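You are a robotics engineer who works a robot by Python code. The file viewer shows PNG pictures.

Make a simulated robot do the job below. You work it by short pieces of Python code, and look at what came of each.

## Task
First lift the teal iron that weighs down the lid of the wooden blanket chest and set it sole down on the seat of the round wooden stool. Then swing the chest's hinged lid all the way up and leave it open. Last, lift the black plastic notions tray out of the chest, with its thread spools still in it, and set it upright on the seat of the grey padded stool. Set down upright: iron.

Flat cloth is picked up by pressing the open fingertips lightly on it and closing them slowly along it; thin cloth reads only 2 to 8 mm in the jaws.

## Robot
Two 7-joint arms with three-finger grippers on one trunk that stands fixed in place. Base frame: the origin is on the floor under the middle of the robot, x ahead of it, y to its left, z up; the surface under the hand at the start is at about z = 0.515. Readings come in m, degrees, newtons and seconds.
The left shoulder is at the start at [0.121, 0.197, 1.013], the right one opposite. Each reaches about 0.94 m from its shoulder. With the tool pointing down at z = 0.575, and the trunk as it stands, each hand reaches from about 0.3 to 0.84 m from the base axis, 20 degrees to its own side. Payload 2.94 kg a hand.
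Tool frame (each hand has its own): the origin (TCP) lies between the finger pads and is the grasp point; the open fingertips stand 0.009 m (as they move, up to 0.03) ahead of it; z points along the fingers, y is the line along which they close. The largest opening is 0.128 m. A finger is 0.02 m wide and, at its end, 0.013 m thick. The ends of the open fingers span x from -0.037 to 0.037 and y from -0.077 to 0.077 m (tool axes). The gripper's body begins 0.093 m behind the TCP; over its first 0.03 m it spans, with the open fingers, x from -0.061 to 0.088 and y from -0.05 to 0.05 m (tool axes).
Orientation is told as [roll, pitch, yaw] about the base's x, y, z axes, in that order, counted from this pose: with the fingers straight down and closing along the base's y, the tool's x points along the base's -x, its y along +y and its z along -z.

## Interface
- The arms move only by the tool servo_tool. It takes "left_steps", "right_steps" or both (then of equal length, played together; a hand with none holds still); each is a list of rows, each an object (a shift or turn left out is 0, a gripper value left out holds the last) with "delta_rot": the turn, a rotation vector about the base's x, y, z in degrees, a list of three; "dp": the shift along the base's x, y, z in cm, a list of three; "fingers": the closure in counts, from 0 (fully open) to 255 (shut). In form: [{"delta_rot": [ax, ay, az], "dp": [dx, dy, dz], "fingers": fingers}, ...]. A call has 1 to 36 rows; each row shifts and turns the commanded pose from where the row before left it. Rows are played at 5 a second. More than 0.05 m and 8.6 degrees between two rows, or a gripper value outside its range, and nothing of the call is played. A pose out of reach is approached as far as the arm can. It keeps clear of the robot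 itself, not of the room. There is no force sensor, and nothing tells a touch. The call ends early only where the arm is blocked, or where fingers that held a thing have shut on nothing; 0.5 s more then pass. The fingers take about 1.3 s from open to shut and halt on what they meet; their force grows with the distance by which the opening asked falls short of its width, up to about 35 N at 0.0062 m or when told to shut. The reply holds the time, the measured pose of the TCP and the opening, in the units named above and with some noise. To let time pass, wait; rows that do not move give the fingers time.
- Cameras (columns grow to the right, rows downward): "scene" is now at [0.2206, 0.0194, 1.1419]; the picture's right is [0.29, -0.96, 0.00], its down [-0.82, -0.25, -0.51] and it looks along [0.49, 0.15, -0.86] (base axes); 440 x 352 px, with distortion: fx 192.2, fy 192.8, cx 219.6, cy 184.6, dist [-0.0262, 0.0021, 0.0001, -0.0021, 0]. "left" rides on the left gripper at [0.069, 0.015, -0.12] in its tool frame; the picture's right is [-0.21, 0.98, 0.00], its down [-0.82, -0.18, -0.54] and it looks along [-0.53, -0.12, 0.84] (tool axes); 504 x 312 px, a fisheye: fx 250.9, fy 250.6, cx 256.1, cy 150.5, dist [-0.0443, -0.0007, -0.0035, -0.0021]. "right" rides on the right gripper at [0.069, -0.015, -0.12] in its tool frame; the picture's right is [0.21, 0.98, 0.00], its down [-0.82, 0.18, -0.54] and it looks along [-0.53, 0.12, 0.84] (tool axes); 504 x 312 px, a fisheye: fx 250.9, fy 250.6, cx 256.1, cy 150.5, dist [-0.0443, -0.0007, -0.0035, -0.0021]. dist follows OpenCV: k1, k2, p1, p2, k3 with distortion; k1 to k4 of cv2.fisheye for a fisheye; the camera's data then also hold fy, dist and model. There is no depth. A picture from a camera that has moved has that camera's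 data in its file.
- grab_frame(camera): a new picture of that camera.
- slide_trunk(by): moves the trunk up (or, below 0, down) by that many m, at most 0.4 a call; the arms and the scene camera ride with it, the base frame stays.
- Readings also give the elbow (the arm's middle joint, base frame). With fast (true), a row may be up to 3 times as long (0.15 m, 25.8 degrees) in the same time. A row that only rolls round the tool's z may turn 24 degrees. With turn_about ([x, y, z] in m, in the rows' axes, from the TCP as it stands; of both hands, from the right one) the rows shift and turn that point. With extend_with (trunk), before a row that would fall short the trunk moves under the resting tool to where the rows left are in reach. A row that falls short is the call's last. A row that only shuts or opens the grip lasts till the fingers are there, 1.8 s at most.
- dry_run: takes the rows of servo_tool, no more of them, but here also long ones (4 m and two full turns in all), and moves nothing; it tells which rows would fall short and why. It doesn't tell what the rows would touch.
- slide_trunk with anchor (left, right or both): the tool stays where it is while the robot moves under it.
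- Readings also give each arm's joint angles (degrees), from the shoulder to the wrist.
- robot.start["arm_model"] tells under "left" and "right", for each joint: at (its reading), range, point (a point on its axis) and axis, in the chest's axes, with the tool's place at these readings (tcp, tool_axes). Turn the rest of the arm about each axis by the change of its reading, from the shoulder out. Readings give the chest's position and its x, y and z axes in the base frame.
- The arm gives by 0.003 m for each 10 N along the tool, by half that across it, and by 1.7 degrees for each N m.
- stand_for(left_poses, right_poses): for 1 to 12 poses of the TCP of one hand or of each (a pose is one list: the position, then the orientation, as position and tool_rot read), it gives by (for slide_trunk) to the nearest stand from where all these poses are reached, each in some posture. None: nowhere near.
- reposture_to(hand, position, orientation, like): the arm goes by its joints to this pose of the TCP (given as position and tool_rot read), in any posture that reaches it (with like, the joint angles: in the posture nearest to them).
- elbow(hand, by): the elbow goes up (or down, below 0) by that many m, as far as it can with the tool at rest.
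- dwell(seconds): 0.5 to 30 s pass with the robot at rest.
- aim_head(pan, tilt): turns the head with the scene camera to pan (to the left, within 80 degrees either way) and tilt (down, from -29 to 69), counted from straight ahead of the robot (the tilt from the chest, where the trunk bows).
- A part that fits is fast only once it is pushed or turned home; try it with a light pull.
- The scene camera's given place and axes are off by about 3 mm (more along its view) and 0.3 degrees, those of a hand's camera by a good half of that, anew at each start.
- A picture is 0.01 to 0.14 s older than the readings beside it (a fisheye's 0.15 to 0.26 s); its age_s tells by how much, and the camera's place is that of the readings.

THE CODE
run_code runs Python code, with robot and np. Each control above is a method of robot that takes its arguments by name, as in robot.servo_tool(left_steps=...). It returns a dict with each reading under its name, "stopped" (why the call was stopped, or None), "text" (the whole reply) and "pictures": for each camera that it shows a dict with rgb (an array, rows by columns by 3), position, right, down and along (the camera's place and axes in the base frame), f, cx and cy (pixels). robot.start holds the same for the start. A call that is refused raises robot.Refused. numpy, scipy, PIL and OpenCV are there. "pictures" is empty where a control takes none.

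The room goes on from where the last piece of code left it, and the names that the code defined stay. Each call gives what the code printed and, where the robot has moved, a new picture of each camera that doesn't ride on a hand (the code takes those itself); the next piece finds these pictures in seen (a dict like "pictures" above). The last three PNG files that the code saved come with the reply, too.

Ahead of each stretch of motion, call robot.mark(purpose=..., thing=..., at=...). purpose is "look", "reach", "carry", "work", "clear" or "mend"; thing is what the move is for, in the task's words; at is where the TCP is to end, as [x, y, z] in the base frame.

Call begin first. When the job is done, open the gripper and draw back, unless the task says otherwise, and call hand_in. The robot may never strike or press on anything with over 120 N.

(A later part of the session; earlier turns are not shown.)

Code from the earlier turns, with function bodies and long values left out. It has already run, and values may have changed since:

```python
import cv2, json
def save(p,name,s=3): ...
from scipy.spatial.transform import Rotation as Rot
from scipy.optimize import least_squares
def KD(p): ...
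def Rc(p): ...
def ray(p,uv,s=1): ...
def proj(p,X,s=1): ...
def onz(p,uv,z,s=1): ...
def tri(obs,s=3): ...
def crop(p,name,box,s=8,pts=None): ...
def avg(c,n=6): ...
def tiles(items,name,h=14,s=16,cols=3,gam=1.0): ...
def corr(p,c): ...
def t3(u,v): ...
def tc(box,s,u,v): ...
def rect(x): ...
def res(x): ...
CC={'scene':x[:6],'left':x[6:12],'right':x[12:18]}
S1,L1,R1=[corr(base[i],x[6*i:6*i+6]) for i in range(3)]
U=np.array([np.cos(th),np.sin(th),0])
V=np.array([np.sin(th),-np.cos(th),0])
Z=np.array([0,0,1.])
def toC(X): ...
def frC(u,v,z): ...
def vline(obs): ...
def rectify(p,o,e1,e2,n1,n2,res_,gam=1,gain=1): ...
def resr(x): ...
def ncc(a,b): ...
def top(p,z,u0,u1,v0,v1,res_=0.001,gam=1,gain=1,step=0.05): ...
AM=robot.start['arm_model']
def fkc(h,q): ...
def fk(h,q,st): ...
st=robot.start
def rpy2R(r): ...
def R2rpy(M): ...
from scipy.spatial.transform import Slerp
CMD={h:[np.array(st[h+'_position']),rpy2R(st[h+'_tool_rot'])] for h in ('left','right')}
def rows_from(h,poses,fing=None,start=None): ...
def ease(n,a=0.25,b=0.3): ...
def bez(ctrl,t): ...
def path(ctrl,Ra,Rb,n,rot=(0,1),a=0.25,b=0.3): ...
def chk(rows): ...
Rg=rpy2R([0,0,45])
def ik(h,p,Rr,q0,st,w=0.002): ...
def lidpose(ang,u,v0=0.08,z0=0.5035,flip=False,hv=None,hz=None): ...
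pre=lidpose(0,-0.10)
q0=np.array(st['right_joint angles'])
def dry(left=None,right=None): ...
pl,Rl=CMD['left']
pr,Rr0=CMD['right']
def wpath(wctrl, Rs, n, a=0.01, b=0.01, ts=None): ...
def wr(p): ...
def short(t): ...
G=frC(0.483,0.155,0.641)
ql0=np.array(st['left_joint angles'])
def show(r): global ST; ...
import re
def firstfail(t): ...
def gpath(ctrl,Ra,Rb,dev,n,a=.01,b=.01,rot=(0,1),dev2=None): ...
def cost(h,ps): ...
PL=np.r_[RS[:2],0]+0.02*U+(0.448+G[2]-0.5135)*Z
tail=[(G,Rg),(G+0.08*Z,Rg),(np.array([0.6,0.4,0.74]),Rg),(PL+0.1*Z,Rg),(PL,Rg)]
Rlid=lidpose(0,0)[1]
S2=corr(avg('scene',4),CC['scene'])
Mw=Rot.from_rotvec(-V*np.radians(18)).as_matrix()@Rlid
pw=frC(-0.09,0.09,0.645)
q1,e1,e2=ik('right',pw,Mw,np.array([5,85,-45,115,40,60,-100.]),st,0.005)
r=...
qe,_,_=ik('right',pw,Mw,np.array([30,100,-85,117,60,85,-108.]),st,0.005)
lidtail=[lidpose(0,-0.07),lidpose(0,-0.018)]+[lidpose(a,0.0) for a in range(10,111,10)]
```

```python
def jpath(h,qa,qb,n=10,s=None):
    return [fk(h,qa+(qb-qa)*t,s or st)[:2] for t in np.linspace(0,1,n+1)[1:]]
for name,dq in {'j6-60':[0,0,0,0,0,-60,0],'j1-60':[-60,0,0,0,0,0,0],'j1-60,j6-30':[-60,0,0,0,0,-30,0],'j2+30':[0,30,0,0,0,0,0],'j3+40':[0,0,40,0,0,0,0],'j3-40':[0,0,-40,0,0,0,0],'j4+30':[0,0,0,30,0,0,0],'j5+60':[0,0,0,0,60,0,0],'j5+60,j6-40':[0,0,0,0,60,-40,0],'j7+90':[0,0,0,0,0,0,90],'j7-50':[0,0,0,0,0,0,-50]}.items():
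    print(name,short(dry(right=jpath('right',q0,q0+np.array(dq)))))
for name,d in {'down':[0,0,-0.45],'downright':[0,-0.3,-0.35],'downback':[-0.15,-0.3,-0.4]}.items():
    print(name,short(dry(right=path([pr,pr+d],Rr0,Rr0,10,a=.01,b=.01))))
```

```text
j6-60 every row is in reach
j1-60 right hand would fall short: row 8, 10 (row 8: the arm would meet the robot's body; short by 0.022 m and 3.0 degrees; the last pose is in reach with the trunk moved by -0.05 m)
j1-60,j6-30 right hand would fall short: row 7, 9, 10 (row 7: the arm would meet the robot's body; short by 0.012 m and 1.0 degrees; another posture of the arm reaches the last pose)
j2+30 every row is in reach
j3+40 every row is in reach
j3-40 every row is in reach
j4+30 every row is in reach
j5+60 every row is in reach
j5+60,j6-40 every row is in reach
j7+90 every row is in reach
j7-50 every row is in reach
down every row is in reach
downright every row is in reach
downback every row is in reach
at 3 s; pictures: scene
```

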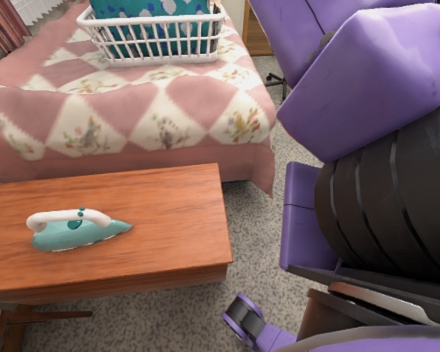

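```python
def jac(h,q,s):
    m=AM[h];Rr=np.eye(3);t=np.zeros(3);pts=[];ax=[]
    for i in range(7):
        p=np.array(m['point'][i]);a=np.array(m['axis'][i]);a/=np.linalg.norm(a)
        pts.append(Rr@p+t);ax.append(Rr@a)
        Ri=cv2.Rodrigues(a*np.radians(q[i]-m['at'][i]))[0]
        t=Rr@(p-Ri@p)+t;Rr=Rr@Ri
    tcp=Rr@np.array(m['tcp'])+t;C=np.array(s['chest axes']).T;c=np.array(s['chest position'])
    J=np.array([np.r_[C@np.cross(ax[i],tcp-pts[i]),C@ax[i]] for i in range(7)]).T
    return C@tcp+c,C@Rr@np.array(m['tool_axes']).T,J,np.array(pts)@C.T+c
def sim(h,ps,q,s,sub=4):
    lo,hi=np.array(AM[h]['range']).T;q=np.array(q,float);out=[]
    pa,Ra=jac(h,q,s)[:2]
    for pb,Rb in ps:
        sl=Slerp([0,1],Rot.from_matrix([Ra,Rb]))
        for t in np.linspace(0,1,sub+1)[1:]:
            p=pa+(pb-pa)*t;M=sl(t).as_matrix()
            for it in range(3):
                pp,RR,J,pts=jac(h,q,s);e=np.r_[p-pp,Rot.from_matrix(M@RR.T).as_rotvec()]
                dq=J.T@np.linalg.solve(J@J.T+1e-5*np.eye(6),e)
                bad=(q+np.degrees(dq)>hi)|(q+np.degrees(dq)<lo)
                if bad.any(): J=J*(~bad);dq=J.T@np.linalg.solve(J@J.T+1e-4*np.eye(6),e)
                q=np.clip(q+np.degrees(dq),lo,hi)
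        pa,Ra=pb,Rb;out.append((q.copy(),np.linalg.norm(e[:3]),pts))
    return out
for dq in ([-60,0,0,0,0,0,0],[-100,0,0,0,0,-30,0]):
    ps=jpath('right',q0,q0+np.array(dq),30);print(short(dry(right=ps)))
    for i,(q,e,pts) in enumerate(sim('right',ps,q0,st,1)):
        if i%3==2: print(i+1,q.round(0),pts[3].round(2),pts[5].round(2),ps[i][0].round(2))
ps=path([pl,[0.5,0.47,0.6],[0.55,0.4,0.7],G+0.10*Z],Rl,Rg,30,a=.01,b=.01);print(short(dry(left=ps)))
for i,(q,e,pts) in enumerate(sim('left',ps,ql0,st,1)):
    if i%2==1: print(i+1,q.round(0),pts[3].round(2),ps[i][0].round(2))
```

```text
right hand would fall short: row 27, 28, 30 (row 27: the arm would meet the robot's body; short by 0.017 m and 2.0 degrees; the last pose is in reach with the trunk moved by -0.05 m)
3 [ 143.   62.  -67.   91.  -64.  114. -110.] [ 0.44 -0.35  1.17] [ 0.59 -0.07  1.3 ] [ 0.57 -0.08  1.06]
6 [ 139.   63.  -69.   91.  -63.  113. -111.] [ 0.44 -0.35  1.15] [ 0.62 -0.08  1.25] [ 0.57 -0.09  1.02]
9 [ 134.   63.  -71.   91.  -62.  112. -112.] [ 0.45 -0.36  1.12] [ 0.64 -0.09  1.2 ] [ 0.57 -0.1   0.97]
12 [ 129.   63.  -73.   91.  -61.  111. -112.] [ 0.45 -0.37  1.1 ] [ 0.65 -0.1   1.14] [ 0.56 -0.11  0.92]
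15 [ 124.   64.  -76.   91.  -61.  110. -113.] [ 0.45 -0.37  1.07] [ 0.67 -0.11  1.09] [ 0.55 -0.13  0.88]
18 [ 120.   64.  -78.   91.  -60.  109. -113.] [ 0.45 -0.38  1.05] [ 0.67 -0.13  1.03] [ 0.53 -0.14  0.83]
21 [ 115.   64.  -80.   91.  -59.  108. -114.] [ 0.44 -0.39  1.03] [ 0.67 -0.14  0.97] [ 0.51 -0.16  0.79]
24 [ 111.   64.  -82.   91.  -58.  107. -114.] [ 0.44 -0.39  1.  ] [ 0.66 -0.15  0.92] [ 0.49 -0.17  0.75]
27 [ 106.   64.  -84.   91.  -58.  106. -115.] [ 0.43 -0.4   0.98] [ 0.65 -0.17  0.86] [ 0.46 -0.18  0.72]
30 [ 101.   64.  -86.   91.  -57.  105. -116.] [ 0.42 -0.41  0.96] [ 0.63 -0.19  0.81] [ 0.42 -0.2   0.69]
right hand would fall short: row 16, 17, 18, 19, 20, 21, 22, 23, 24, 25, 26, 27, 28, 29, 30 (row 16: the arm would meet the robot's body; short by 0.017 m and 2.0 degrees; another posture of the arm reaches the last pose)
3 [ 140.   62.  -68.   91.  -63.  111. -111.] [ 0.44 -0.35  1.15] [ 0.61 -0.08  1.27] [ 0.57 -0.07  1.03]
6 [ 131.   63.  -70.   91.  -62.  107. -111.] [ 0.45 -0.36  1.11] [ 0.64 -0.09  1.18] [ 0.58 -0.08  0.95]
9 [ 123.   63.  -73.   91.  -61.  102. -112.] [ 0.45 -0.37  1.07] [ 0.67 -0.11  1.09] [ 0.57 -0.09  0.87]
12 [ 115.   64.  -76.   91.  -60.   98. -113.] [ 0.45 -0.39  1.02] [ 0.67 -0.13  0.99] [ 0.54 -0.11  0.79]
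15 [ 106.   64.  -78.   91.  -59.   94. -113.] [ 0.43 -0.4   0.98] [ 0.66 -0.16  0.9 ] [ 0.5  -0.12  0.72]
18 [  98.   64.  -81.   91.  -57.   90. -114.] [ 0.42 -0.41  0.95] [ 0.63 -0.19  0.81] [ 0.46 -0.14  0.65]
21 [  90.   64.  -84.   91.  -56.   86. -115.] [ 0.39 -0.43  0.91] [ 0.58 -0.22  0.73] [ 0.4  -0.15  0.59]
24 [  82.   64.  -86.   91.  -54.   81. -116.] [ 0.36 -0.44  0.88] [ 0.52 -0.24  0.66] [ 0.33 -0.17  0.55]
27 [  73.   64.  -89.   91.  -53.   77. -117.] [ 0.33 -0.45  0.86] [ 0.45 -0.27  0.6 ] [ 0.25 -0.19  0.51]
30 [  65.   64.  -92.   91.  -51.   73. -117.] [ 0.3  -0.46  0.84] [ 0.37 -0.3   0.55] [ 0.17 -0.2   0.49]
left hand would fall short: row 28, 30 (row 28: the arm would meet the robot's body; short by 0.009 m and 1.0 degrees; the last pose is in reach with the trunk moved by 0.05 m)
2 [  38.  103.   28.   94.  102. -115.   22.] [0.21 0.54 1.08] [0.51 0.47 0.99]
4 [  35.   97.   28.   98.   97. -113.   27.] [0.21 0.55 1.04] [0.51 0.47 0.94]
6 [  32.   92.   27.  102.   93. -110.   30.] [0.2  0.55 1.02] [0.51 0.47 0.89]
8 [  31.   89.   22.  104.   89. -105.   34.] [0.2  0.55 0.99] [0.51 0.46 0.84]
10 [ 32.  87.  16. 106.  86. -99.  38.] [0.2  0.55 0.98] [0.51 0.45 0.79]
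12 [ 37.  85.   6. 106.  82. -95.  43.] [0.21 0.55 0.96] [0.52 0.43 0.75]
14 [ 46.  80.  -5. 106.  77. -95.  50.] [0.23 0.53 0.93] [0.54 0.4  0.71]
16 [ 55.  74. -12. 106.  73. -98.  58.] [0.27 0.51 0.9 ] [0.56 0.35 0.7 ]
18 [  63.   69.  -18.  104.   70. -102.   65.] [0.31 0.48 0.88] [0.59 0.31 0.7 ]
20 [  70.   63.  -22.  102.   68. -105.   71.] [0.34 0.45 0.87] [0.61 0.26 0.71]
22 [  77.   57.  -26.   99.   65. -108.   77.] [0.37 0.42 0.86] [0.63 0.21 0.71]
24 [  83.   51.  -29.   95.   63. -109.   82.] [0.4  0.38 0.86] [0.65 0.17 0.72]
26 [  88.   45.  -32.   89.   60. -110.   86.] [0.43 0.34 0.86] [0.67 0.12 0.73]
28 [  93.   39.  -34.   82.   58. -110.   89.] [0.45 0.29 0.87] [0.69 0.08 0.74]
30 [  98.   33.  -36.   73.   56. -109.   92.] [0.47 0.25 0.89] [0.71 0.03 0.74]
at 3 s; pictures: scene
```

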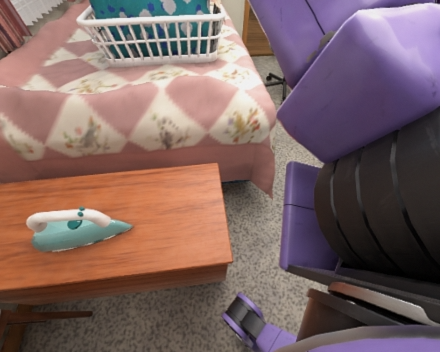

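```python
for n in (20,26,32):
  for name,ctrl in {'down':[pl,[0.5,0.47,0.6],[0.55,0.4,0.7],G+0.085*Z],'low':[pl,[0.53,0.44,0.74],G+0.085*Z],'direct':[pl,G+0.085*Z]}.items():
    ps=path(ctrl,Rl,Rg,n,a=.2,b=.2)
    pr_=path([pr,pr+[-0.1,-0.35,-0.25]],Rr0,Rr0,n,a=.2,b=.2)
    print(n,name,'alone',short(dry(left=ps)))
    print(n,name,'both',short(dry(left=ps,right=pr_)))
```

```text
20 down alone left hand would fall short: row 18 (row 18: the arm would meet the robot's body; short by 0.031 m and 2.0 degrees; the last pose is in reach with the trunk moved by 0.05 m)
20 down both left hand would fall short: row 18 (row 18: the arm would meet the robot's body; short by 0.031 m and 2.0 degrees; the last pose is in reach with the trunk moved by 0.05 m)
20 low alone left hand would fall short: row 17, 19, 20 (row 17: the arm would meet the robot's body; short by 0.011 m and 1.0 degrees; the last pose is in reach with the trunk moved by 0.05 m)
20 low both left hand would fall short: row 17, 19, 20 (row 17: the arm would meet the robot's body; short by 0.011 m and 1.0 degrees; the last pose is in reach with the trunk moved by 0.05 m)
20 direct alone left hand would fall short: row 13, 14, 15, 16, 17, 18, 19, 20 (row 13: joint 2 at its end; short by 0.006 m and 0.0 degrees; the last pose is in reach with the trunk moved by 0.05 m)
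20 direct both left hand would fall short: row 13, 14, 15, 16, 17, 18, 19, 20 (row 13: joint 2 at its end; short by 0.006 m and 0.0 degrees; the last pose is in reach with the trunk moved by 0.05 m)
26 down alone left hand would fall short: row 23, 25 (row 23: the arm would meet the robot's body; short by 0.011 m and 1.0 degrees; the last pose is in reach with the trunk moved by 0.05 m)
26 down both left hand would fall short: row 23, 25 (row 23: the arm would meet the robot's body; short by 0.011 m and 1.0 degrees; the last pose is in reach with the trunk moved by 0.05 m)
26 low alone left hand would fall short: row 23 (row 23: the arm would meet the robot's body; short by 0.018 m and 1.0 degrees; the last pose is in reach with the trunk moved by 0.05 m)
26 low both left hand would fall short: row 23 (row 23: the arm would meet the robot's body; short by 0.018 m and 1.0 degrees; the last pose is in reach with the trunk moved by 0.05 m)
26 direct alone left hand would fall short: row 17, 18, 19, 20, 21, 22, 23, 24, 25, 26 (row 17: joint 2 at its end; short by 0.006 m and 0.0 degrees; the last pose is in reach with the trunk moved by 0.05 m)
26 direct both left hand would fall short: row 17, 18, 19, 20, 21, 22, 23, 24, 25, 26 (row 17: joint 2 at its end; short by 0.006 m and 0.0 degrees; the last pose is in reach with the trunk moved by 0.05 m)
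32 down alone left hand would fall short: row 28, 31 (row 28: the arm would meet the robot's body; short by 0.011 m and 1.0 degrees; the last pose is in reach with the trunk moved by 0.05 m)
32 down both left hand would fall short: row 28, 31 (row 28: the arm would meet the robot's body; short by 0.011 m and 1.0 degrees; the last pose is in reach with the trunk moved by 0.05 m)
32 low alone left hand would fall short: row 26, 30 (row 26: the arm would meet the robot's body; short by 0.011 m and 1.0 degrees; the last pose is in reach with the trunk moved by 0.05 m)
32 low both left hand would fall short: row 26, 30 (row 26: the arm would meet the robot's body; short by 0.011 m and 1.0 degrees; the last pose is in reach with the trunk moved by 0.05 m)
32 direct alone left hand would fall short: row 21, 22, 23, 24, 25, 26, 27, 28, 29, 30, 31 (row 21: joint 2 at its end; short by 0.011 m and 1.0 degrees; the last pose is in reach with the trunk moved by 0.05 m)
32 direct both left hand would fall short: row 21, 22, 23, 24, 25, 26, 27, 28, 29, 30, 31 (row 21: joint 2 at its end; short by 0.011 m and 1.0 degrees; the last pose is in reach with the trunk moved by 0.05 m)
at 3 s; pictures: scene
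```

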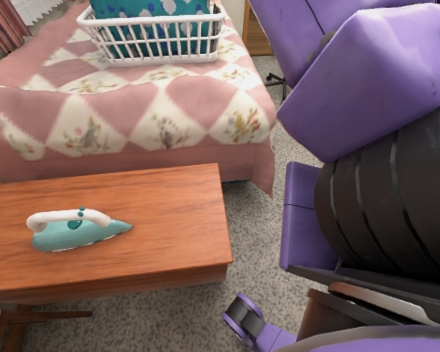

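```python
for pit in (0,8,14,20):
    M=rpy2R([0,-pit,45])
    Gp=G+0.004*Z;PLp=PL+0.004*Z
    ps=path([pl,[0.53,0.44,0.74],Gp+0.08*Z],Rl,M,17,a=.15,b=.15)+[(Gp+0.04*Z,M),(Gp,M),(Gp+0.03*Z,M)]+path([Gp+0.03*Z,Gp+0.10*Z-0.03*V,PLp+0.22*Z+0.1*V,PLp],M,M,16,a=.01,b=.01)
    print(pit,M[:,2],chk(rows_from('left',ps[:17])),short(dry(left=ps)))
    for i,(q,e,pts) in enumerate(sim('left',ps,ql0,st,1)):
        if i in (13,16,18,20,22,28,35): print('  ',i+1,q.round(0),toC(pts[3]).round(2),toC(ps[i][0]).round(2))
```

```text
0 [ 0.  0. -1.] (np.float64(4.420727234967431), np.float64(3.097165991902852)) left hand would fall short: row 15 (row 15: the arm would meet the robot's body; short by 0.041 m and 3.0 degrees; another posture of the arm reaches the last pose)
   14 [  94.   47.  -42.   86.   67. -104.   90.] [ 0.51 -0.25  0.9 ] [0.51 0.08 0.73]
   17 [ 101.   37.  -45.   73.   63. -103.   94.] [ 0.48 -0.18  0.9 ] [0.48 0.16 0.72]
   19 [ 96.  34. -47.  69.  59. -95.  92.] [ 0.47 -0.18  0.87] [0.48 0.16 0.64]
   21 [  96.   41.  -44.   79.   63. -101.   94.] [ 0.49 -0.21  0.89] [0.5  0.12 0.7 ]
   23 [  90.   53.  -39.   89.   68. -103.   92.] [ 0.53 -0.29  0.9 ] [0.55 0.04 0.72]
   29 [ 61.  86. -22.  92.  83. -90.  66.] [ 0.53 -0.51  0.97] [ 0.69 -0.21  0.73]
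   36 [ 43.  82. -19.  50.  91. -70.  19.] [ 0.5  -0.55  0.93] [ 0.81 -0.48  0.58]
8 [ 0.0984  0.0984 -0.9903] (np.float64(4.420727234967431), np.float64(3.143223492311719)) left hand would fall short: row 15 (row 15: the arm would meet the robot's body; short by 0.019 m and 1.0 degrees; another posture of the arm reaches the last pose)
   14 [  93.   47.  -42.   91.   60. -106.   92.] [ 0.51 -0.25  0.89] [0.51 0.08 0.73]
   17 [ 100.   36.  -46.   78.   55. -105.   97.] [ 0.48 -0.18  0.9 ] [0.48 0.16 0.72]
   19 [ 95.  34. -49.  73.  51. -97.  96.] [ 0.46 -0.18  0.86] [0.48 0.16 0.64]
   21 [  95.   40.  -45.   83.   55. -103.   97.] [ 0.49 -0.21  0.88] [0.5  0.12 0.7 ]
   23 [  89.   53.  -40.   95.   60. -105.   95.] [ 0.52 -0.29  0.89] [0.55 0.04 0.72]
   29 [ 57.  88. -20.  99.  77. -85.  72.] [ 0.52 -0.52  0.98] [ 0.69 -0.21  0.73]
   36 [ 31.  86. -16.  62.  91. -58.  27.] [ 0.48 -0.58  0.95] [ 0.81 -0.48  0.58]
14 [ 0.1711  0.1711 -0.9703] (np.float64(4.420727234967431), np.float64(3.2361427488630903)) left hand would fall short: row 15 (row 15: the arm would meet the robot's body; short by 0.01 m and 1.0 degrees; another posture of the arm reaches the last pose)
   14 [  93.   46.  -43.   94.   54. -107.   94.] [ 0.51 -0.25  0.89] [0.51 0.08 0.73]
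   17 [  99.   35.  -47.   80.   49. -106.   99.] [ 0.47 -0.17  0.89] [0.48 0.16 0.72]
   19 [ 95.  33. -50.  76.  45. -98.  98.] [ 0.46 -0.18  0.86] [0.48 0.16 0.64]
   21 [  95.   40.  -47.   86.   49. -105.   99.] [ 0.49 -0.21  0.88] [0.5  0.12 0.7 ]
   23 [  89.   52.  -41.   98.   54. -106.   97.] [ 0.52 -0.29  0.89] [0.55 0.04 0.72]
   29 [ 55.  90. -21. 104.  72. -82.  77.] [ 0.52 -0.53  0.99] [ 0.69 -0.21  0.73]
   36 [ 25.  90. -18.  69.  90. -48.  35.] [ 0.48 -0.59  0.98] [ 0.81 -0.48  0.58]
20 [ 0.2418  0.2418 -0.9397] (np.float64(4.420727234967431), np.float64(3.3747044663223855)) left hand would fall short: row 17 (row 17: the arm would meet the robot's body; short by 0.008 m and 1.0 degrees; another posture of the arm reaches the last pose)
   14 [  93.   46.  -45.   96.   49. -108.   96.] [ 0.51 -0.24  0.88] [0.51 0.08 0.73]
   17 [  99.   34.  -49.   83.   44. -108.  101.] [ 0.47 -0.17  0.89] [0.48 0.16 0.72]
   19 [  94.   32.  -53.   78.   40. -100.  101.] [ 0.45 -0.18  0.85] [0.48 0.16 0.64]
   21 [  95.   39.  -49.   89.   44. -106.  101.] [ 0.48 -0.21  0.87] [0.5  0.12 0.7 ]
   23 [  89.   52.  -43.  101.   48. -107.   99.] [ 0.52 -0.29  0.88] [0.55 0.04 0.72]
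   29 [ 54.  92. -23. 109.  66. -79.  82.] [ 0.52 -0.53  1.  ] [ 0.69 -0.21  0.73]
   36 [ 24.  96. -27.  75.  88. -35.  45.] [ 0.48 -0.59  1.01] [ 0.81 -0.48  0.58]
at 3 s; pictures: scene
```

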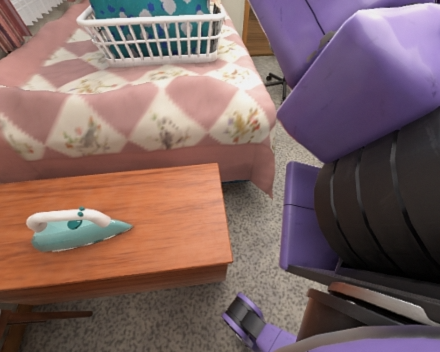

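```python
def resample(ps,start,n,a=0.2,b=0.25,dmax=0.05,rmax=8.6):
    allp=[start]+list(ps);l=[0]
    for (p,M),(p2,M2) in zip(allp[:-1],allp[1:]):
        l.append(l[-1]+max(1e-6,np.linalg.norm([np.linalg.norm(p2-p)/dmax,np.degrees(Rot.from_matrix(M2@M.T).magnitude())/rmax],4)))
    l=np.array(l)/l[-1];sl=Slerp(l,Rot.from_matrix([m for _,m in allp]));P_=np.array([p for p,_ in allp])
    return [(np.array([np.interp(s,l,P_[:,k]) for k in range(3)]),sl(min(s,1)).as_matrix()) for s in ease(n,a,b)]
lidtail=[lidpose(0,-0.07),lidpose(0,-0.018)]+[lidpose(a,0.0) for a in range(15,111,15)]
cands={}
for mid in ([0.65,-0.4,1.0],[0.55,-0.4,1.0],[0.55,-0.5,1.1]):
  for j6m in (30,45):
    w=wpath([wr(CMD['right']),mid,wr((pw,Mw))],[Rr0,Mw],20)
    # arm joints along the wrist path
    q=q0.copy();Q=[]
    for p,M in w:
        tgt=wr((p,M))
        for it in range(8):
            pp,RR,J,pts=jac('right',q,st);Jw=(J[:3]+np.cross(J[3:].T,pts[5]-pp).T)[:,:4]
            q[:4]+=np.degrees(np.linalg.pinv(Jw)@(tgt-pts[5]))
        Q.append(q.copy())
    Q=np.array(Q)
    f=lambda x:Rot.from_matrix(fk('right',np.r_[Q[-1,:4],x],st)[1]@Mw.T).as_rotvec()
    we=least_squares(f,[55,68,-110]).x
    ps=[]
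    for i,t in enumerate(np.linspace(0,1,21)[1:]):
        ww=q0[4:]+(we-q0[4:])*t;ww[1]=(1-t)**2*q0[5]+t**2*we[1]+2*t*(1-t)*(2*j6m-(q0[5]+we[1])/2)
        ps.append(fk('right',np.r_[Q[i,:4],ww],st)[:2])
    ps[-1]=(pw,Mw)
    ps2=resample(ps,CMD['right'],27,.1,.12);cands[(tuple(mid),j6m)]=ps
    print(mid,j6m,Q[-1,:4].round(0),we.round(0),np.round(cost('right',ps2)),np.round(chk(rows_from('right',ps2)),1),short(dry(right=ps2+lidtail)))
for pit in (0,6,12):
    M=rpy2R([0,-pit,45]);Gp=G+0.003*Z;W1=Gp-0.075*V+0.06*Z+0.01*U
    ps=path([pl,[0.53,0.44,0.72],W1],Rl,M,24,a=.15,b=.2)+path([W1,Gp+0.05*Z-0.01*V,Gp],M,M,5)+[(Gp+0.02*Z,M),(Gp+0.04*Z-0.01*V,M),(Gp+0.06*Z-0.04*V,M),(Gp+0.07*Z-0.08*V,M)]
    print(pit,short(dry(left=ps)))
```

```text
[0.65, -0.4, 1.0] 30 [  67.  100. -133.  117.] [  61.   76. -116.] [ 70. 243.] [ 3.8 10.3] right hand would fall short: row 19, 20, 21, 22, 23, 24, 25, 26, 27, 28, 29, 30, 31, 32, 33, 34, 35, 36 (row 19: the arm would meet the robot's body; short by 0.018 m and 5.0 degrees; another posture of the arm reaches the last pose)
[0.65, -0.4, 1.0] 45 [  67.  100. -133.  117.] [  61.   76. -116.] [ 64. 233.] [4.  9.9] right hand would fall short: row 19, 20, 21, 22, 23, 24, 25, 26, 27, 28, 29, 30, 31, 32, 33, 34, 35, 36 (row 19: the arm would meet the robot's body; short by 0.026 m and 9.0 degrees; another posture of the arm reaches the last pose)
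[0.55, -0.4, 1.0] 30 [  68.  100. -135.  117.] [  61.   76. -116.] [ 68. 244.] [ 3.6 10.4] right hand would fall short: row 20, 21, 22, 23, 24, 25, 26, 27, 28, 29, 30, 31, 32, 36 (row 20: the arm would meet the robot's body; short by 0.026 m and 8.0 degrees; another posture of the arm reaches the last pose)
[0.55, -0.4, 1.0] 45 [  68.  100. -135.  117.] [  61.   76. -116.] [ 65. 234.] [4.2 9.9] right hand would fall short: row 19, 20, 21, 22, 23, 24, 25, 26, 27, 28, 29, 30, 31, 32, 33, 36 (row 19: the arm would meet the robot's body; short by 0.005 m and 2.0 degrees; another posture of the arm reaches the last pose)
[0.55, -0.5, 1.1] 30 [  72.   99. -140.  117.] [  62.   77. -116.] [ 71. 248.] [ 4.  10.6] right hand would fall short: row 19, 20, 21, 22, 23, 24, 25, 26, 27, 28, 29, 30, 31, 32, 36 (row 19: the arm would meet the robot's body; short by 0.016 m and 4.0 degrees; another posture of the arm reaches the last pose)
[0.55, -0.5, 1.1] 45 [  72.   99. -140.  117.] [  62.   77. -116.] [ 65. 237.] [ 4.2 10.1] right hand would fall short: row 19, 20, 21, 22, 23, 24, 25, 26, 27, 28, 29, 30, 31, 32, 33, 36 (row 19: the arm would meet the robot's body; short by 0.021 m and 7.0 degrees; another posture of the arm reaches the last pose)
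0 every row is in reach
6 every row is in reach
12 every row is in reach
at 3 s; pictures: scene
```

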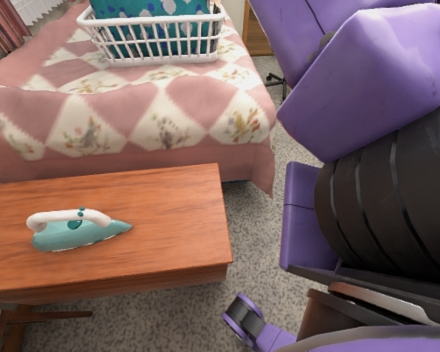

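```python
for name,ctrl in {'down':[pl,[0.5,0.47,0.6],[0.55,0.4,0.7],G+0.10*Z],'out':[pl,[0.56,0.52,0.75],G+0.1*Z]}.items():
    ps=path(ctrl,Rl,Rg,12,a=.01,b=.01)+[(G,Rg)]
    print(name,short(dry(left=ps)))
for z in (0.68,0.74,0.80):
    for x_ in (0.55,0.71):
        print(z,x_,[robot.stand_for(left_poses=[[x_,y,z,0,0,45]])['by'] for y in (-0.05,0.03,0.12,0.2,0.3)],[robot.stand_for(right_poses=[[x_,-y,z,0,0,-45]])['by'] for y in (-0.05,0.03,0.12,0.2,0.3)])
for mid in ([0.65,-0.4,1.0],):
    ps=wpath([wr(CMD['right']),mid,wr(pre)],[Rr0,pre[1]],16)
    print(mid,short(dry(right=ps+[lidpose(a,-0.01) for a in range(0,111,10)])))
ps2=resample(cands[((0.55,-0.4,1.0),45)],CMD['right'],27,.1,.12)
for i,(q,e,pts) in enumerate(sim('right',ps2+lidtail,q0,st,1)):
    if i>10: print(i+1,q.round(0),pts[3].round(2),pts[5].round(2))
```

```text
down left hand would fall short: row 12 (row 12: the arm would meet the robot's body; short by 0.06 m and 4.0 degrees; another posture of the arm reaches the last pose)
out left hand would fall short: row 12 (row 12: the arm would meet the robot's body; short by 0.052 m and 4.0 degrees; another posture of the arm reaches the last pose)
0.68 0.55 [0.0, 0.0, 0.0, 0.0, 0.0] [0.0, 0.0, 0.0, 0.0, 0.0]
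0.68 0.71 [None, 0.0, 0.0, -0.2, -0.2] [-0.2, -0.1, -0.1, -0.1, -0.1]
0.74 0.55 [0.1, 0.0, 0.0, 0.0, 0.0] [0.0, 0.0, 0.0, 0.0, 0.0]
0.74 0.71 [None, 0.1, 0.0, -0.2, -0.1] [-0.2, -0.1, -0.1, -0.1, -0.1]
0.8 0.55 [0.1, 0.1, 0.0, 0.0, 0.0] [0.0, 0.0, 0.0, 0.0, 0.0]
0.8 0.71 [None, 0.1, 0.1, -0.2, -0.1] [-0.1, -0.1, -0.1, -0.1, -0.1]
[0.65, -0.4, 1.0] right hand would fall short: row 8, 9, 10, 11, 12, 13, 14, 15, 16, 17, 18, 19, 20, 21, 22, 23, 24, 25, 26, 27, 28 (row 8: joint 5 at its end; short by 0.009 m and 2.0 degrees; another posture of the arm reaches the last pose)
12 [  91.  114.  -63.  132.   -1.   46. -115.] [ 0.19 -0.54  1.13] [ 0.44 -0.34  1.02]
13 [  89.  117.  -67.  134.    5.   45. -117.] [ 0.18 -0.54  1.14] [ 0.43 -0.35  1.  ]
14 [  86.  120.  -71.  135.   11.   44. -119.] [ 0.17 -0.53  1.14] [ 0.41 -0.37  0.98]
15 [  84.  121.  -76.  136.   16.   44. -120.] [ 0.16 -0.53  1.15] [ 0.39 -0.38  0.95]
16 [  81.  123.  -80.  136.   21.   45. -120.] [ 0.15 -0.53  1.15] [ 0.37 -0.39  0.93]
17 [  79.  123.  -85.  136.   25.   46. -120.] [ 0.15 -0.53  1.15] [ 0.35 -0.41  0.91]
18 [  77.  123.  -89.  136.   29.   47. -120.] [ 0.15 -0.53  1.15] [ 0.32 -0.42  0.89]
19 [  74.  122.  -94.  135.   33.   49. -119.] [ 0.15 -0.53  1.15] [ 0.3  -0.43  0.86]
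20 [  72.  121.  -98.  134.   37.   51. -119.] [ 0.16 -0.53  1.15] [ 0.27 -0.44  0.84]
21 [  69.  119. -102.  132.   40.   54. -118.] [ 0.16 -0.54  1.14] [ 0.25 -0.45  0.82]
22 [  66.  117. -107.  130.   44.   57. -117.] [ 0.17 -0.54  1.12] [ 0.22 -0.46  0.8 ]
23 [  63.  114. -111.  127.   49.   61. -116.] [ 0.18 -0.55  1.11] [ 0.19 -0.47  0.78]
24 [  60.  109. -115.  124.   53.   66. -116.] [ 0.19 -0.55  1.08] [ 0.15 -0.48  0.75]
25 [  57.  105. -117.  120.   57.   70. -115.] [ 0.19 -0.55  1.06] [ 0.12 -0.48  0.73]
26 [  55.  103. -119.  118.   59.   73. -115.] [ 0.19 -0.55  1.04] [ 0.11 -0.49  0.72]
27 [  55.  102. -119.  118.   60.   74. -114.] [ 0.19 -0.55  1.04] [ 0.1  -0.49  0.72]
28 [  49.   66. -119.   78.   67.   99. -111.] [ 0.21 -0.5   0.83] [ 0.1  -0.48  0.51]
29 [  54.   66. -118.   83.   69.   94. -113.] [ 0.23 -0.49  0.82] [ 0.14 -0.44  0.5 ]
30 [  62.   78. -122.  101.   67.   89. -101.] [ 0.25 -0.52  0.9 ] [ 0.16 -0.44  0.59]
31 [  70.   92. -125.  112.   63.   85.  -82.] [ 0.24 -0.54  0.99] [ 0.18 -0.46  0.66]
32 [  80.  106. -126.  115.   59.   80.  -54.] [ 0.21 -0.55  1.06] [ 0.22 -0.5   0.73]
33 [  87.  114. -122.  111.   55.   76.  -23.] [ 0.17 -0.55  1.1 ] [ 0.27 -0.55  0.78]
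34 [  90.  115. -117.  100.   53.   76.    7.] [ 0.18 -0.54  1.11] [ 0.32 -0.6   0.81]
35 [  91.  108. -114.   82.   53.   80.   34.] [ 0.21 -0.54  1.08] [ 0.38 -0.66  0.82]
36 [  88.   95. -115.   54.   59.   90.   60.] [ 0.27 -0.53  1.02] [ 0.44 -0.72  0.81]
at 3 s; pictures: scene
```

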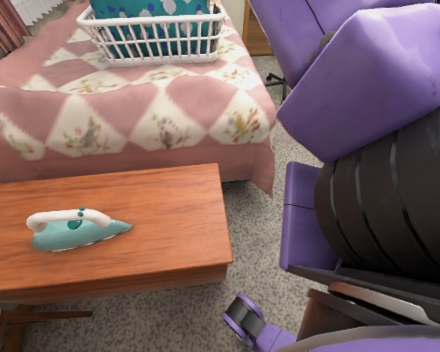

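```python
robot.mark(purpose='look',thing='teal iron',at=[float(a) for a in pl])
r=robot.aim_head(pan=0,tilt=38);show(r)
S3=corr(avg('scene',4),CC['scene']);save(S3,'a.png',3);print(S3['position'],S3['right'],S3['along'])
for z in (0.68,0.74,0.80):
    for x_ in (0.55,0.71):
        print(z,x_,[robot.stand_for(left_poses=[[x_,y,z,0,0,45]])['by'] for y in (-0.05,0.03,0.12,0.2,0.3)],[robot.stand_for(right_poses=[[x_,-y,z,0,0,-45]])['by'] for y in (-0.05,0.03,0.12,0.2,0.3)])
for k,ps in cands.items():
    print(k,short(dry(right=resample(ps,CMD['right'],27,.1,.12)+lidtail)))
for name,ctrl in {'low':[pl,[0.53,0.44,0.74],G+0.085*Z]}.items():
    ps=path(ctrl,Rl,Rg,20,a=.2,b=.2);print(short(dry(left=ps+tail)))
```

```text
t: 4.2
left_position: [0.5067, 0.4735, 1.044]
left_tool_rot: [0.0, 0.0, 0.0]
left_width: 0.1282
left_joint angles: [47.2, 110.7, 17.6, 88.4, 108.0, -114.9, 16.6]
left_elbow: [0.2063, 0.5313, 1.1327]
right_position: [0.5591, -0.0687, 1.1112]
right_tool_rot: [0.0, 0.0, 0.0]
right_width: 0.1284
right_joint angles: [148.0, 61.8, -65.4, 90.9, -64.4, 115.2, -109.9]
right_elbow: [0.4306, -0.3414, 1.1913]
trunk travel left (down, up): [-0.23, 0.317]
chest position: [0.0882, -0.0, 1.0299]
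chest axes: [[0.7873, 0.0, -0.6166], [0.0, 1.0, 0.0], [0.6166, 0.0, 0.7873]]
head pan, tilt: [-0.1, 37.9]
[ 0.246  -0.0015  1.1653] [-0.0039 -1.      0.0004] [ 0.7874 -0.0033 -0.6164]
0.68 0.55 [0.0, 0.0, 0.0, 0.0, 0.0] [0.0, 0.0, 0.0, 0.0, 0.0]
0.68 0.71 [None, 0.0, 0.0, -0.2, -0.2] [-0.2, -0.1, -0.1, -0.1, -0.1]
0.74 0.55 [0.1, 0.0, 0.0, 0.0, 0.0] [0.0, 0.0, 0.0, 0.0, 0.0]
0.74 0.71 [None, 0.1, 0.0, -0.2, -0.1] [-0.2, -0.1, -0.1, -0.1, -0.1]
0.8 0.55 [0.1, 0.1, 0.0, 0.0, 0.0] [0.0, 0.0, 0.0, 0.0, 0.0]
0.8 0.71 [None, 0.1, 0.1, -0.2, -0.1] [-0.1, -0.1, -0.1, -0.1, -0.1]
((0.65, -0.4, 1.0), 30) right hand would fall short: row 19, 20, 21, 22, 23, 24, 25, 26, 27, 28, 29, 30, 31, 32, 33, 34, 35, 36 (row 19: the arm would meet the robot's body; short by 0.018 m and 5.0 degrees; another posture of the arm reaches the last pose)
((0.65, -0.4, 1.0), 45) right hand would fall short: row 19, 20, 21, 22, 23, 24, 25, 26, 27, 28, 29, 30, 31, 32, 33, 34, 35, 36 (row 19: the arm would meet the robot's body; short by 0.026 m and 9.0 degrees; another posture of the arm reaches the last pose)
((0.55, -0.4, 1.0), 30) right hand would fall short: row 20, 21, 22, 23, 24, 25, 26, 27, 28 (row 20: the arm would meet the robot's body; short by 0.026 m and 8.0 degrees; another posture of the arm reaches the last pose)
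((0.55, -0.4, 1.0), 45) right hand would fall short: row 19, 20, 21, 22, 23, 24, 25, 26, 27, 28 (row 19: the arm would meet the robot's body; short by 0.005 m and 2.0 degrees; another posture of the arm reaches the last pose)
((0.55, -0.5, 1.1), 30) right hand would fall short: row 19, 20, 21, 22, 23, 24, 25, 26, 27, 28 (row 19: the arm would meet the robot's body; short by 0.016 m and 4.0 degrees; another posture of the arm reaches the last pose)
((0.55, -0.5, 1.1), 45) right hand would fall short: row 19, 20, 21, 22, 23, 24, 25, 26, 27, 28, 29 (row 19: the arm would meet the robot's body; short by 0.021 m and 7.0 degrees; another posture of the arm reaches the last pose)
left hand would fall short: row 17, 18, 19, 20, 22 (row 17: the arm would meet the robot's body; short by 0.011 m and 1.0 degrees; another posture of the arm reaches the last pose)
at 4 s; pictures: scene, a.png
```

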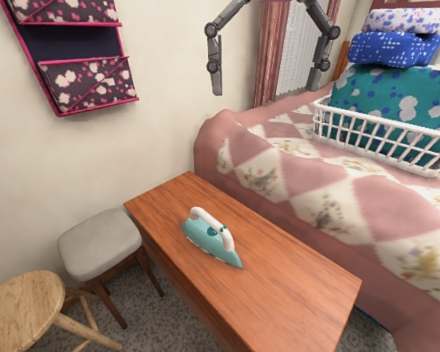

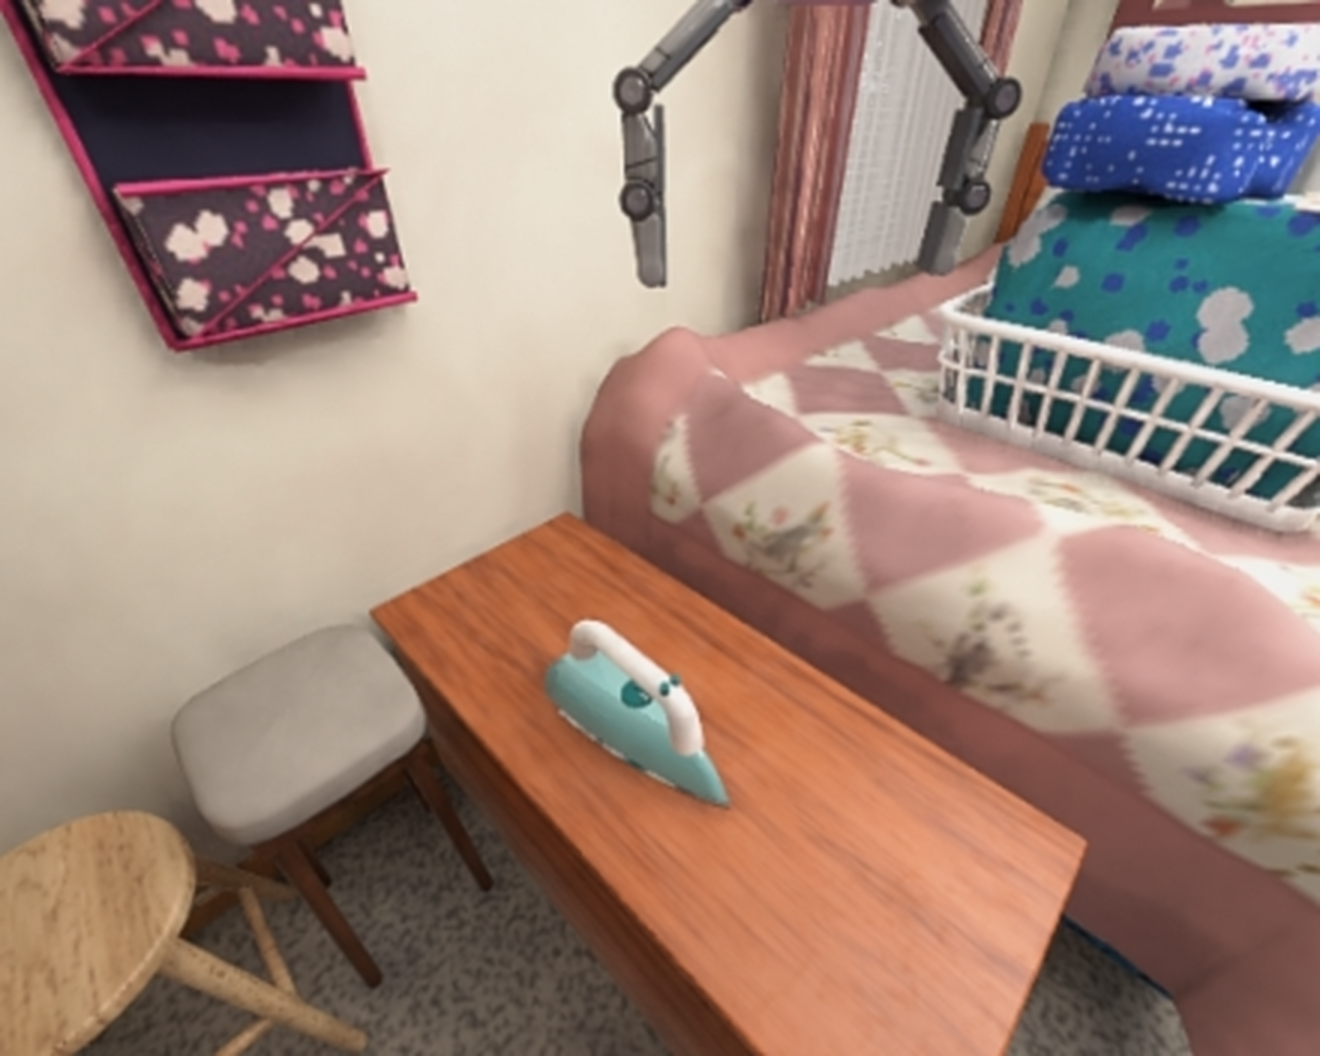

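```python
cand2={}
for dip in (0,25,40):
  for nm,qq in (('q1',q1),('qe',qe),('q55',np.array([55.,102,-119,118,60,74,-114]))):
    qq=ik('right',pw,Mw,qq,st,0.005)[0]
    ps=[]
    for t in np.linspace(0,1,41)[1:]:
        q=q0+(qq-q0)*t;q[5]-=dip*np.sin(np.pi*t**0.8)
        ps.append(jac('right',q,st)[:2])
    ps[-1]=(pw,Mw);cand2[(dip,nm)]=ps
    ps2=resample(ps,CMD['right'],27,.1,.12)
    print(dip,nm,np.round(cost('right',ps2)),short(dry(right=ps2+lidtail)))
```

```text
0 q1 [ 65. 235.] right hand would fall short: row 12, 13, 14, 15, 16, 17, 18, 19, 20, 21, 22, 23, 24, 25, 26, 27, 28, 29, 30, 31, 32, 33, 34, 35, 36 (row 12: the arm would meet the robot's body; short by 0.011 m and 7.0 degrees; another posture of the arm reaches the last pose)
0 qe [ 65. 235.] right hand would fall short: row 12, 13, 14, 15, 16, 17, 18, 19, 20, 21, 22, 23, 24, 25, 26, 27, 28, 29, 30, 31, 32, 33, 34, 35, 36 (row 12: the arm would meet the robot's body; short by 0.008 m and 6.0 degrees; another posture of the arm reaches the last pose)
0 q55 [ 65. 235.] right hand would fall short: row 12, 13, 14, 15, 16, 17, 18, 19, 20, 21, 22, 23, 24, 25, 26, 27, 28, 29, 30, 31, 32, 33, 34, 35, 36 (row 12: the arm would meet the robot's body; short by 0.007 m and 5.0 degrees; another posture of the arm reaches the last pose)
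25 q1 [ 70. 229.] right hand would fall short: row 12, 13, 14, 15, 16, 17, 18, 19, 20, 21, 22, 23, 24, 25, 26, 27, 28, 29, 30, 31, 32, 33, 34, 35, 36 (row 12: the arm would meet the robot's body; short by 0.005 m and 2.0 degrees; another posture of the arm reaches the last pose)
25 qe [ 70. 228.] right hand would fall short: row 12, 13, 14, 15, 16, 17, 18, 19, 20, 21, 22, 23, 24, 25, 26, 27, 28, 29, 30, 31, 32, 33, 34, 35, 36 (row 12: the arm would meet the robot's body; short by 0.006 m and 2.0 degrees; another posture of the arm reaches the last pose)
25 q55 [ 70. 227.] right hand would fall short: row 12, 13, 14, 15, 16, 17, 18, 19, 20, 21, 22, 23, 24, 25, 26, 27, 28, 29, 30, 31, 32, 33, 34, 35, 36 (row 12: the arm would meet the robot's body; short by 0.005 m and 2.0 degrees; another posture of the arm reaches the last pose)
40 q1 [ 78. 232.] right hand would fall short: row 11, 13, 14, 15, 16, 17, 18, 19, 20, 21, 22, 23, 24, 25, 26, 27, 28, 29, 30, 31, 32, 33, 34, 35, 36 (row 11: the arm would meet the robot's body; short by 0.015 m and 5.0 degrees; another posture of the arm reaches the last pose)
40 qe [ 77. 231.] right hand would fall short: row 12, 13, 14, 15, 16, 17, 18, 19, 20, 21, 22, 23, 24, 25, 26, 27, 28, 29, 30, 31, 32, 33, 34, 35, 36 (row 12: the arm would meet the robot's body; short by 0.023 m and 7.0 degrees; another posture of the arm reaches the last pose)
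40 q55 [ 77. 230.] right hand would fall short: row 12, 13, 14, 15, 16, 17, 18, 19, 20, 21, 22, 23, 24, 25, 26, 27, 28, 29, 30, 31, 32, 33, 34, 35, 36 (row 12: the arm would meet the robot's body; short by 0.008 m and 2.0 degrees; another posture of the arm reaches the last pose)
at 4 s; pictures: scene
```

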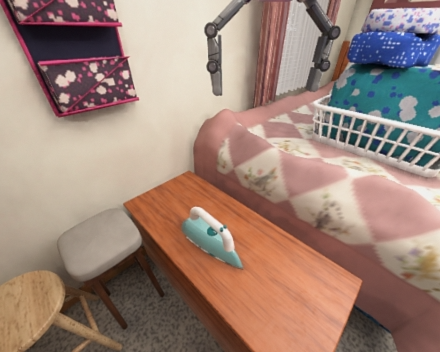

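```python
def probe(h,ps,q=None,s=None,show_=True):
    t=dry(**{h:ps});k=firstfail(t)
    o=sim(h,ps,np.array(ST[h+'_joint angles']) if q is None else q,s or ST,1)
    if k: print('FAIL',k,'/',len(ps),o[max(k-2,0)][0].round(0),o[k-1][0].round(0),'el',o[k-1][2][3].round(2),'tcp',ps[k-1][0].round(2),re.search(r'\(row \d+: ([^;]*)',t).group(1)[-14:])
    else: print('ok',o[-1][0].round(0))
    return k,o
for dq in ([-60,0,0,0,0,0,0],[-100,0,0,0,0,-30,0],[-100,20,0,0,0,-30,0],[-100,40,0,0,0,-30,0],[-100,0,30,0,0,-30,0],[-100,20,30,0,0,-30,0],[-100,20,60,0,0,-30,0],[-100,-15,0,-20,0,-30,0],[-100,20,0,-30,0,-30,0]):
    print(dq,end=' ');probe('right',jpath('right',q0,q0+np.array(dq),30))
for k in [(0,'qe'),(25,'qe'),(40,'qe')]: probe('right',resample(cand2[k],CMD['right'],27,.1,.12))
```

```text
[-60, 0, 0, 0, 0, 0, 0] FAIL 27 / 30 [ 108.   64.  -83.   91.  -58.  107. -115.] [ 106.   64.  -84.   91.  -58.  106. -115.] el [ 0.43 -0.4   0.98] tcp [ 0.46 -0.18  0.72] e robot's body
[-100, 0, 0, 0, 0, -30, 0] FAIL 16 / 30 [ 106.   64.  -78.   91.  -59.   94. -113.] [ 104.   64.  -79.   91.  -58.   93. -114.] el [ 0.43 -0.4   0.97] tcp [ 0.49 -0.13  0.7 ] e robot's body
[-100, 20, 0, 0, 0, -30, 0] FAIL 17 / 30 [ 104.   74.  -80.   91.  -59.   93. -113.] [ 101.   75.  -81.   91.  -59.   92. -113.] el [ 0.39 -0.46  1.  ] tcp [ 0.49 -0.22  0.69] e robot's body
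[-100, 40, 0, 0, 0, -30, 0] FAIL 19 / 30 [ 100.   87.  -83.   91.  -60.   92. -113.] [  98.   89.  -84.   91.  -60.   91. -113.] el [ 0.32 -0.5   1.03] tcp [ 0.47 -0.35  0.69] e robot's body
[-100, 0, 30, 0, 0, -30, 0] FAIL 18 / 30 [ 106.   68.  -72.   91.  -54.   87. -117.] [ 103.   68.  -72.   91.  -53.   85. -117.] el [ 0.41 -0.42  0.99] tcp [ 0.53 -0.1   0.75] e robot's body
[-100, 20, 30, 0, 0, -30, 0] FAIL 22 / 30 [  98.   82.  -75.   92.  -53.   83. -117.] [  96.   83.  -76.   92.  -52.   81. -117.] el [ 0.35 -0.49  1.01] tcp [ 0.52 -0.24  0.7 ] e robot's body
[-100, 20, 60, 0, 0, -30, 0] ok [  90.  101.  -71.   93.  -40.   66. -125.]
[-100, -15, 0, -20, 0, -30, 0] FAIL 13 / 30 [ 114.   58.  -76.   83.  -59.   98. -113.] [ 111.   57.  -76.   82.  -59.   97. -113.] el [ 0.46 -0.36  0.99] tcp [ 0.55 -0.08  0.75] e robot's body
[-100, 20, 0, -30, 0, -30, 0] FAIL 15 / 30 [ 108.   73.  -77.   77.  -59.   97. -112.] [ 106.   73.  -78.   76.  -59.   95. -112.] el [ 0.4  -0.44  1.01] tcp [ 0.58 -0.26  0.73] e robot's body
FAIL 12 / 27 [  97.   79.  -75.  102.  -12.   96. -111.] [  92.   81.  -77.  104.   -7.   94. -111.] el [ 0.35 -0.49  0.99] tcp [ 0.39 -0.13  0.86] e robot's body
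FAIL 12 / 27 [  92.   77.  -64.  102.  -19.   74. -106.] [  87.   79.  -65.  103.  -14.   71. -106.] el [ 0.35 -0.48  0.97] tcp [ 0.47 -0.07  0.83] e robot's body
FAIL 12 / 27 [  91.   75.  -59.  101.  -26.   61. -103.] [  85.   77.  -59.  102.  -21.   58. -103.] el [ 0.35 -0.48  0.96] tcp [ 0.53 -0.04  0.82] e robot's body
at 4 s; pictures: scene
```

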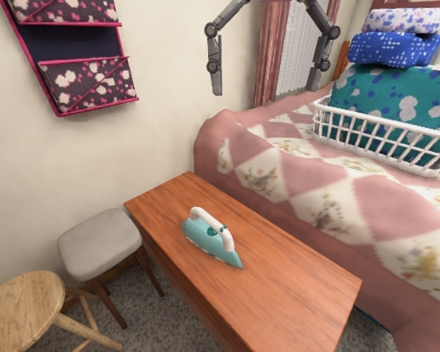

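```python
def armpath(h,qs,s,wctrl,Mend,j6m,wguess,n=24):
    tt=np.linspace(0,1,200);pp_=np.array([bez(wctrl,t) for t in tt]);l=np.r_[0,np.cumsum(np.linalg.norm(np.diff(pp_,axis=0),axis=1))];l/=l[-1]
    q=np.array(qs,float);Q=[]
    for t in np.linspace(0,1,n+1)[1:]:
        tgt=bez(wctrl,np.interp(t,l,tt))
        for it in range(5):
            pp,RR,J,pts=jac(h,q,s);Jw=(J[:3]+np.cross(J[3:].T,pts[5]-pp).T)[:,:4]
            q[:4]+=np.degrees(np.linalg.pinv(Jw)@(tgt-pts[5]))
        Q.append(q.copy())
    Q=np.array(Q)
    we=least_squares(lambda x:Rot.from_matrix(jac(h,np.r_[Q[-1,:4],x],s)[1]@Mend.T).as_rotvec(),wguess).x
    ps=[]
    for i,t in enumerate(np.linspace(0,1,n+1)[1:]):
        ww=qs[4:]+(we-qs[4:])*t
        if j6m is not None: ww[1]=(1-t)**2*qs[5]+t**2*we[1]+2*t*(1-t)*(2*j6m-(qs[5]+we[1])/2)
        ps.append(jac(h,np.r_[Q[i,:4],ww],s)[:2])
    ps[-1]=(np.array(wctrl[-1])+0.238*Mend[:,2],Mend)
    return ps,Q
pre=lidpose(0,-0.08)
for mid in ([0.65,-0.4,1.0],[0.6,-0.55,1.0],[0.6,-0.7,1.05],[0.45,-0.7,1.15],[0.3,-0.7,1.2],[0.3,-0.55,1.2],[0.2,-0.8,1.2],[0.45,-0.85,1.1]):
    ps,Q=armpath('right',q0,st,[wr(CMD['right']),mid,wr(pre)],pre[1],50,[55,80,-110])
    print(mid,end=' ');k,o=probe('right',resample(ps,CMD['right'],34,.01,.01))
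```

```text
[0.65, -0.4, 1.0] FAIL 20 / 34 [  78.  107.  -74.  125.    7.   50. -109.] [  76.  107.  -76.  124.   10.   50. -109.] el [ 0.22 -0.54  1.08] tcp [ 0.42 -0.15  0.82] e robot's body
[0.6, -0.55, 1.0] FAIL 22 / 34 [  80.  114.  -85.  120.   16.   51. -113.] [  78.  113.  -87.  119.   19.   52. -113.] el [ 0.19 -0.54  1.11] tcp [ 0.44 -0.23  0.79] e robot's body
[0.6, -0.7, 1.05] FAIL 23 / 34 [  83.  118.  -93.  111.   22.   52. -114.] [  81.  116.  -96.  110.   25.   53. -114.] el [ 0.18 -0.54  1.12] tcp [ 0.47 -0.33  0.77] e robot's body
[0.45, -0.7, 1.15] ok [  53.   64. -127.   77.   71.  104. -112.]
[0.3, -0.7, 1.2] FAIL 16 / 34 [ 113.  146.  -85.  131.   10.   51. -118.] [ 117.  146.  -93.  130.   10.   49. -114.] el [ 0.   -0.5   1.16] tcp [ 0.43 -0.28  1.02]  the shoulder)
[0.3, -0.55, 1.2] FAIL 16 / 34 [ 111.  145.  -84.  142.    9.   51. -119.] [ 109.  146.  -89.  142.   11.   51. -118.] el [-0.   -0.5   1.17] tcp [ 0.37 -0.2   1.  ] e robot's body
[0.2, -0.8, 1.2] FAIL 13 / 34 [ 122.  146.  -76.  128.  -32.   53. -100.] [152. 146. -96. 128. -53.  63. -78.] el [-0.01 -0.51  1.12] tcp [ 0.44 -0.35  1.  ]  the shoulder)
[0.45, -0.85, 1.1] ok [  53.   64. -127.   77.   71.  104. -112.]
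at 4 s; pictures: scene
```

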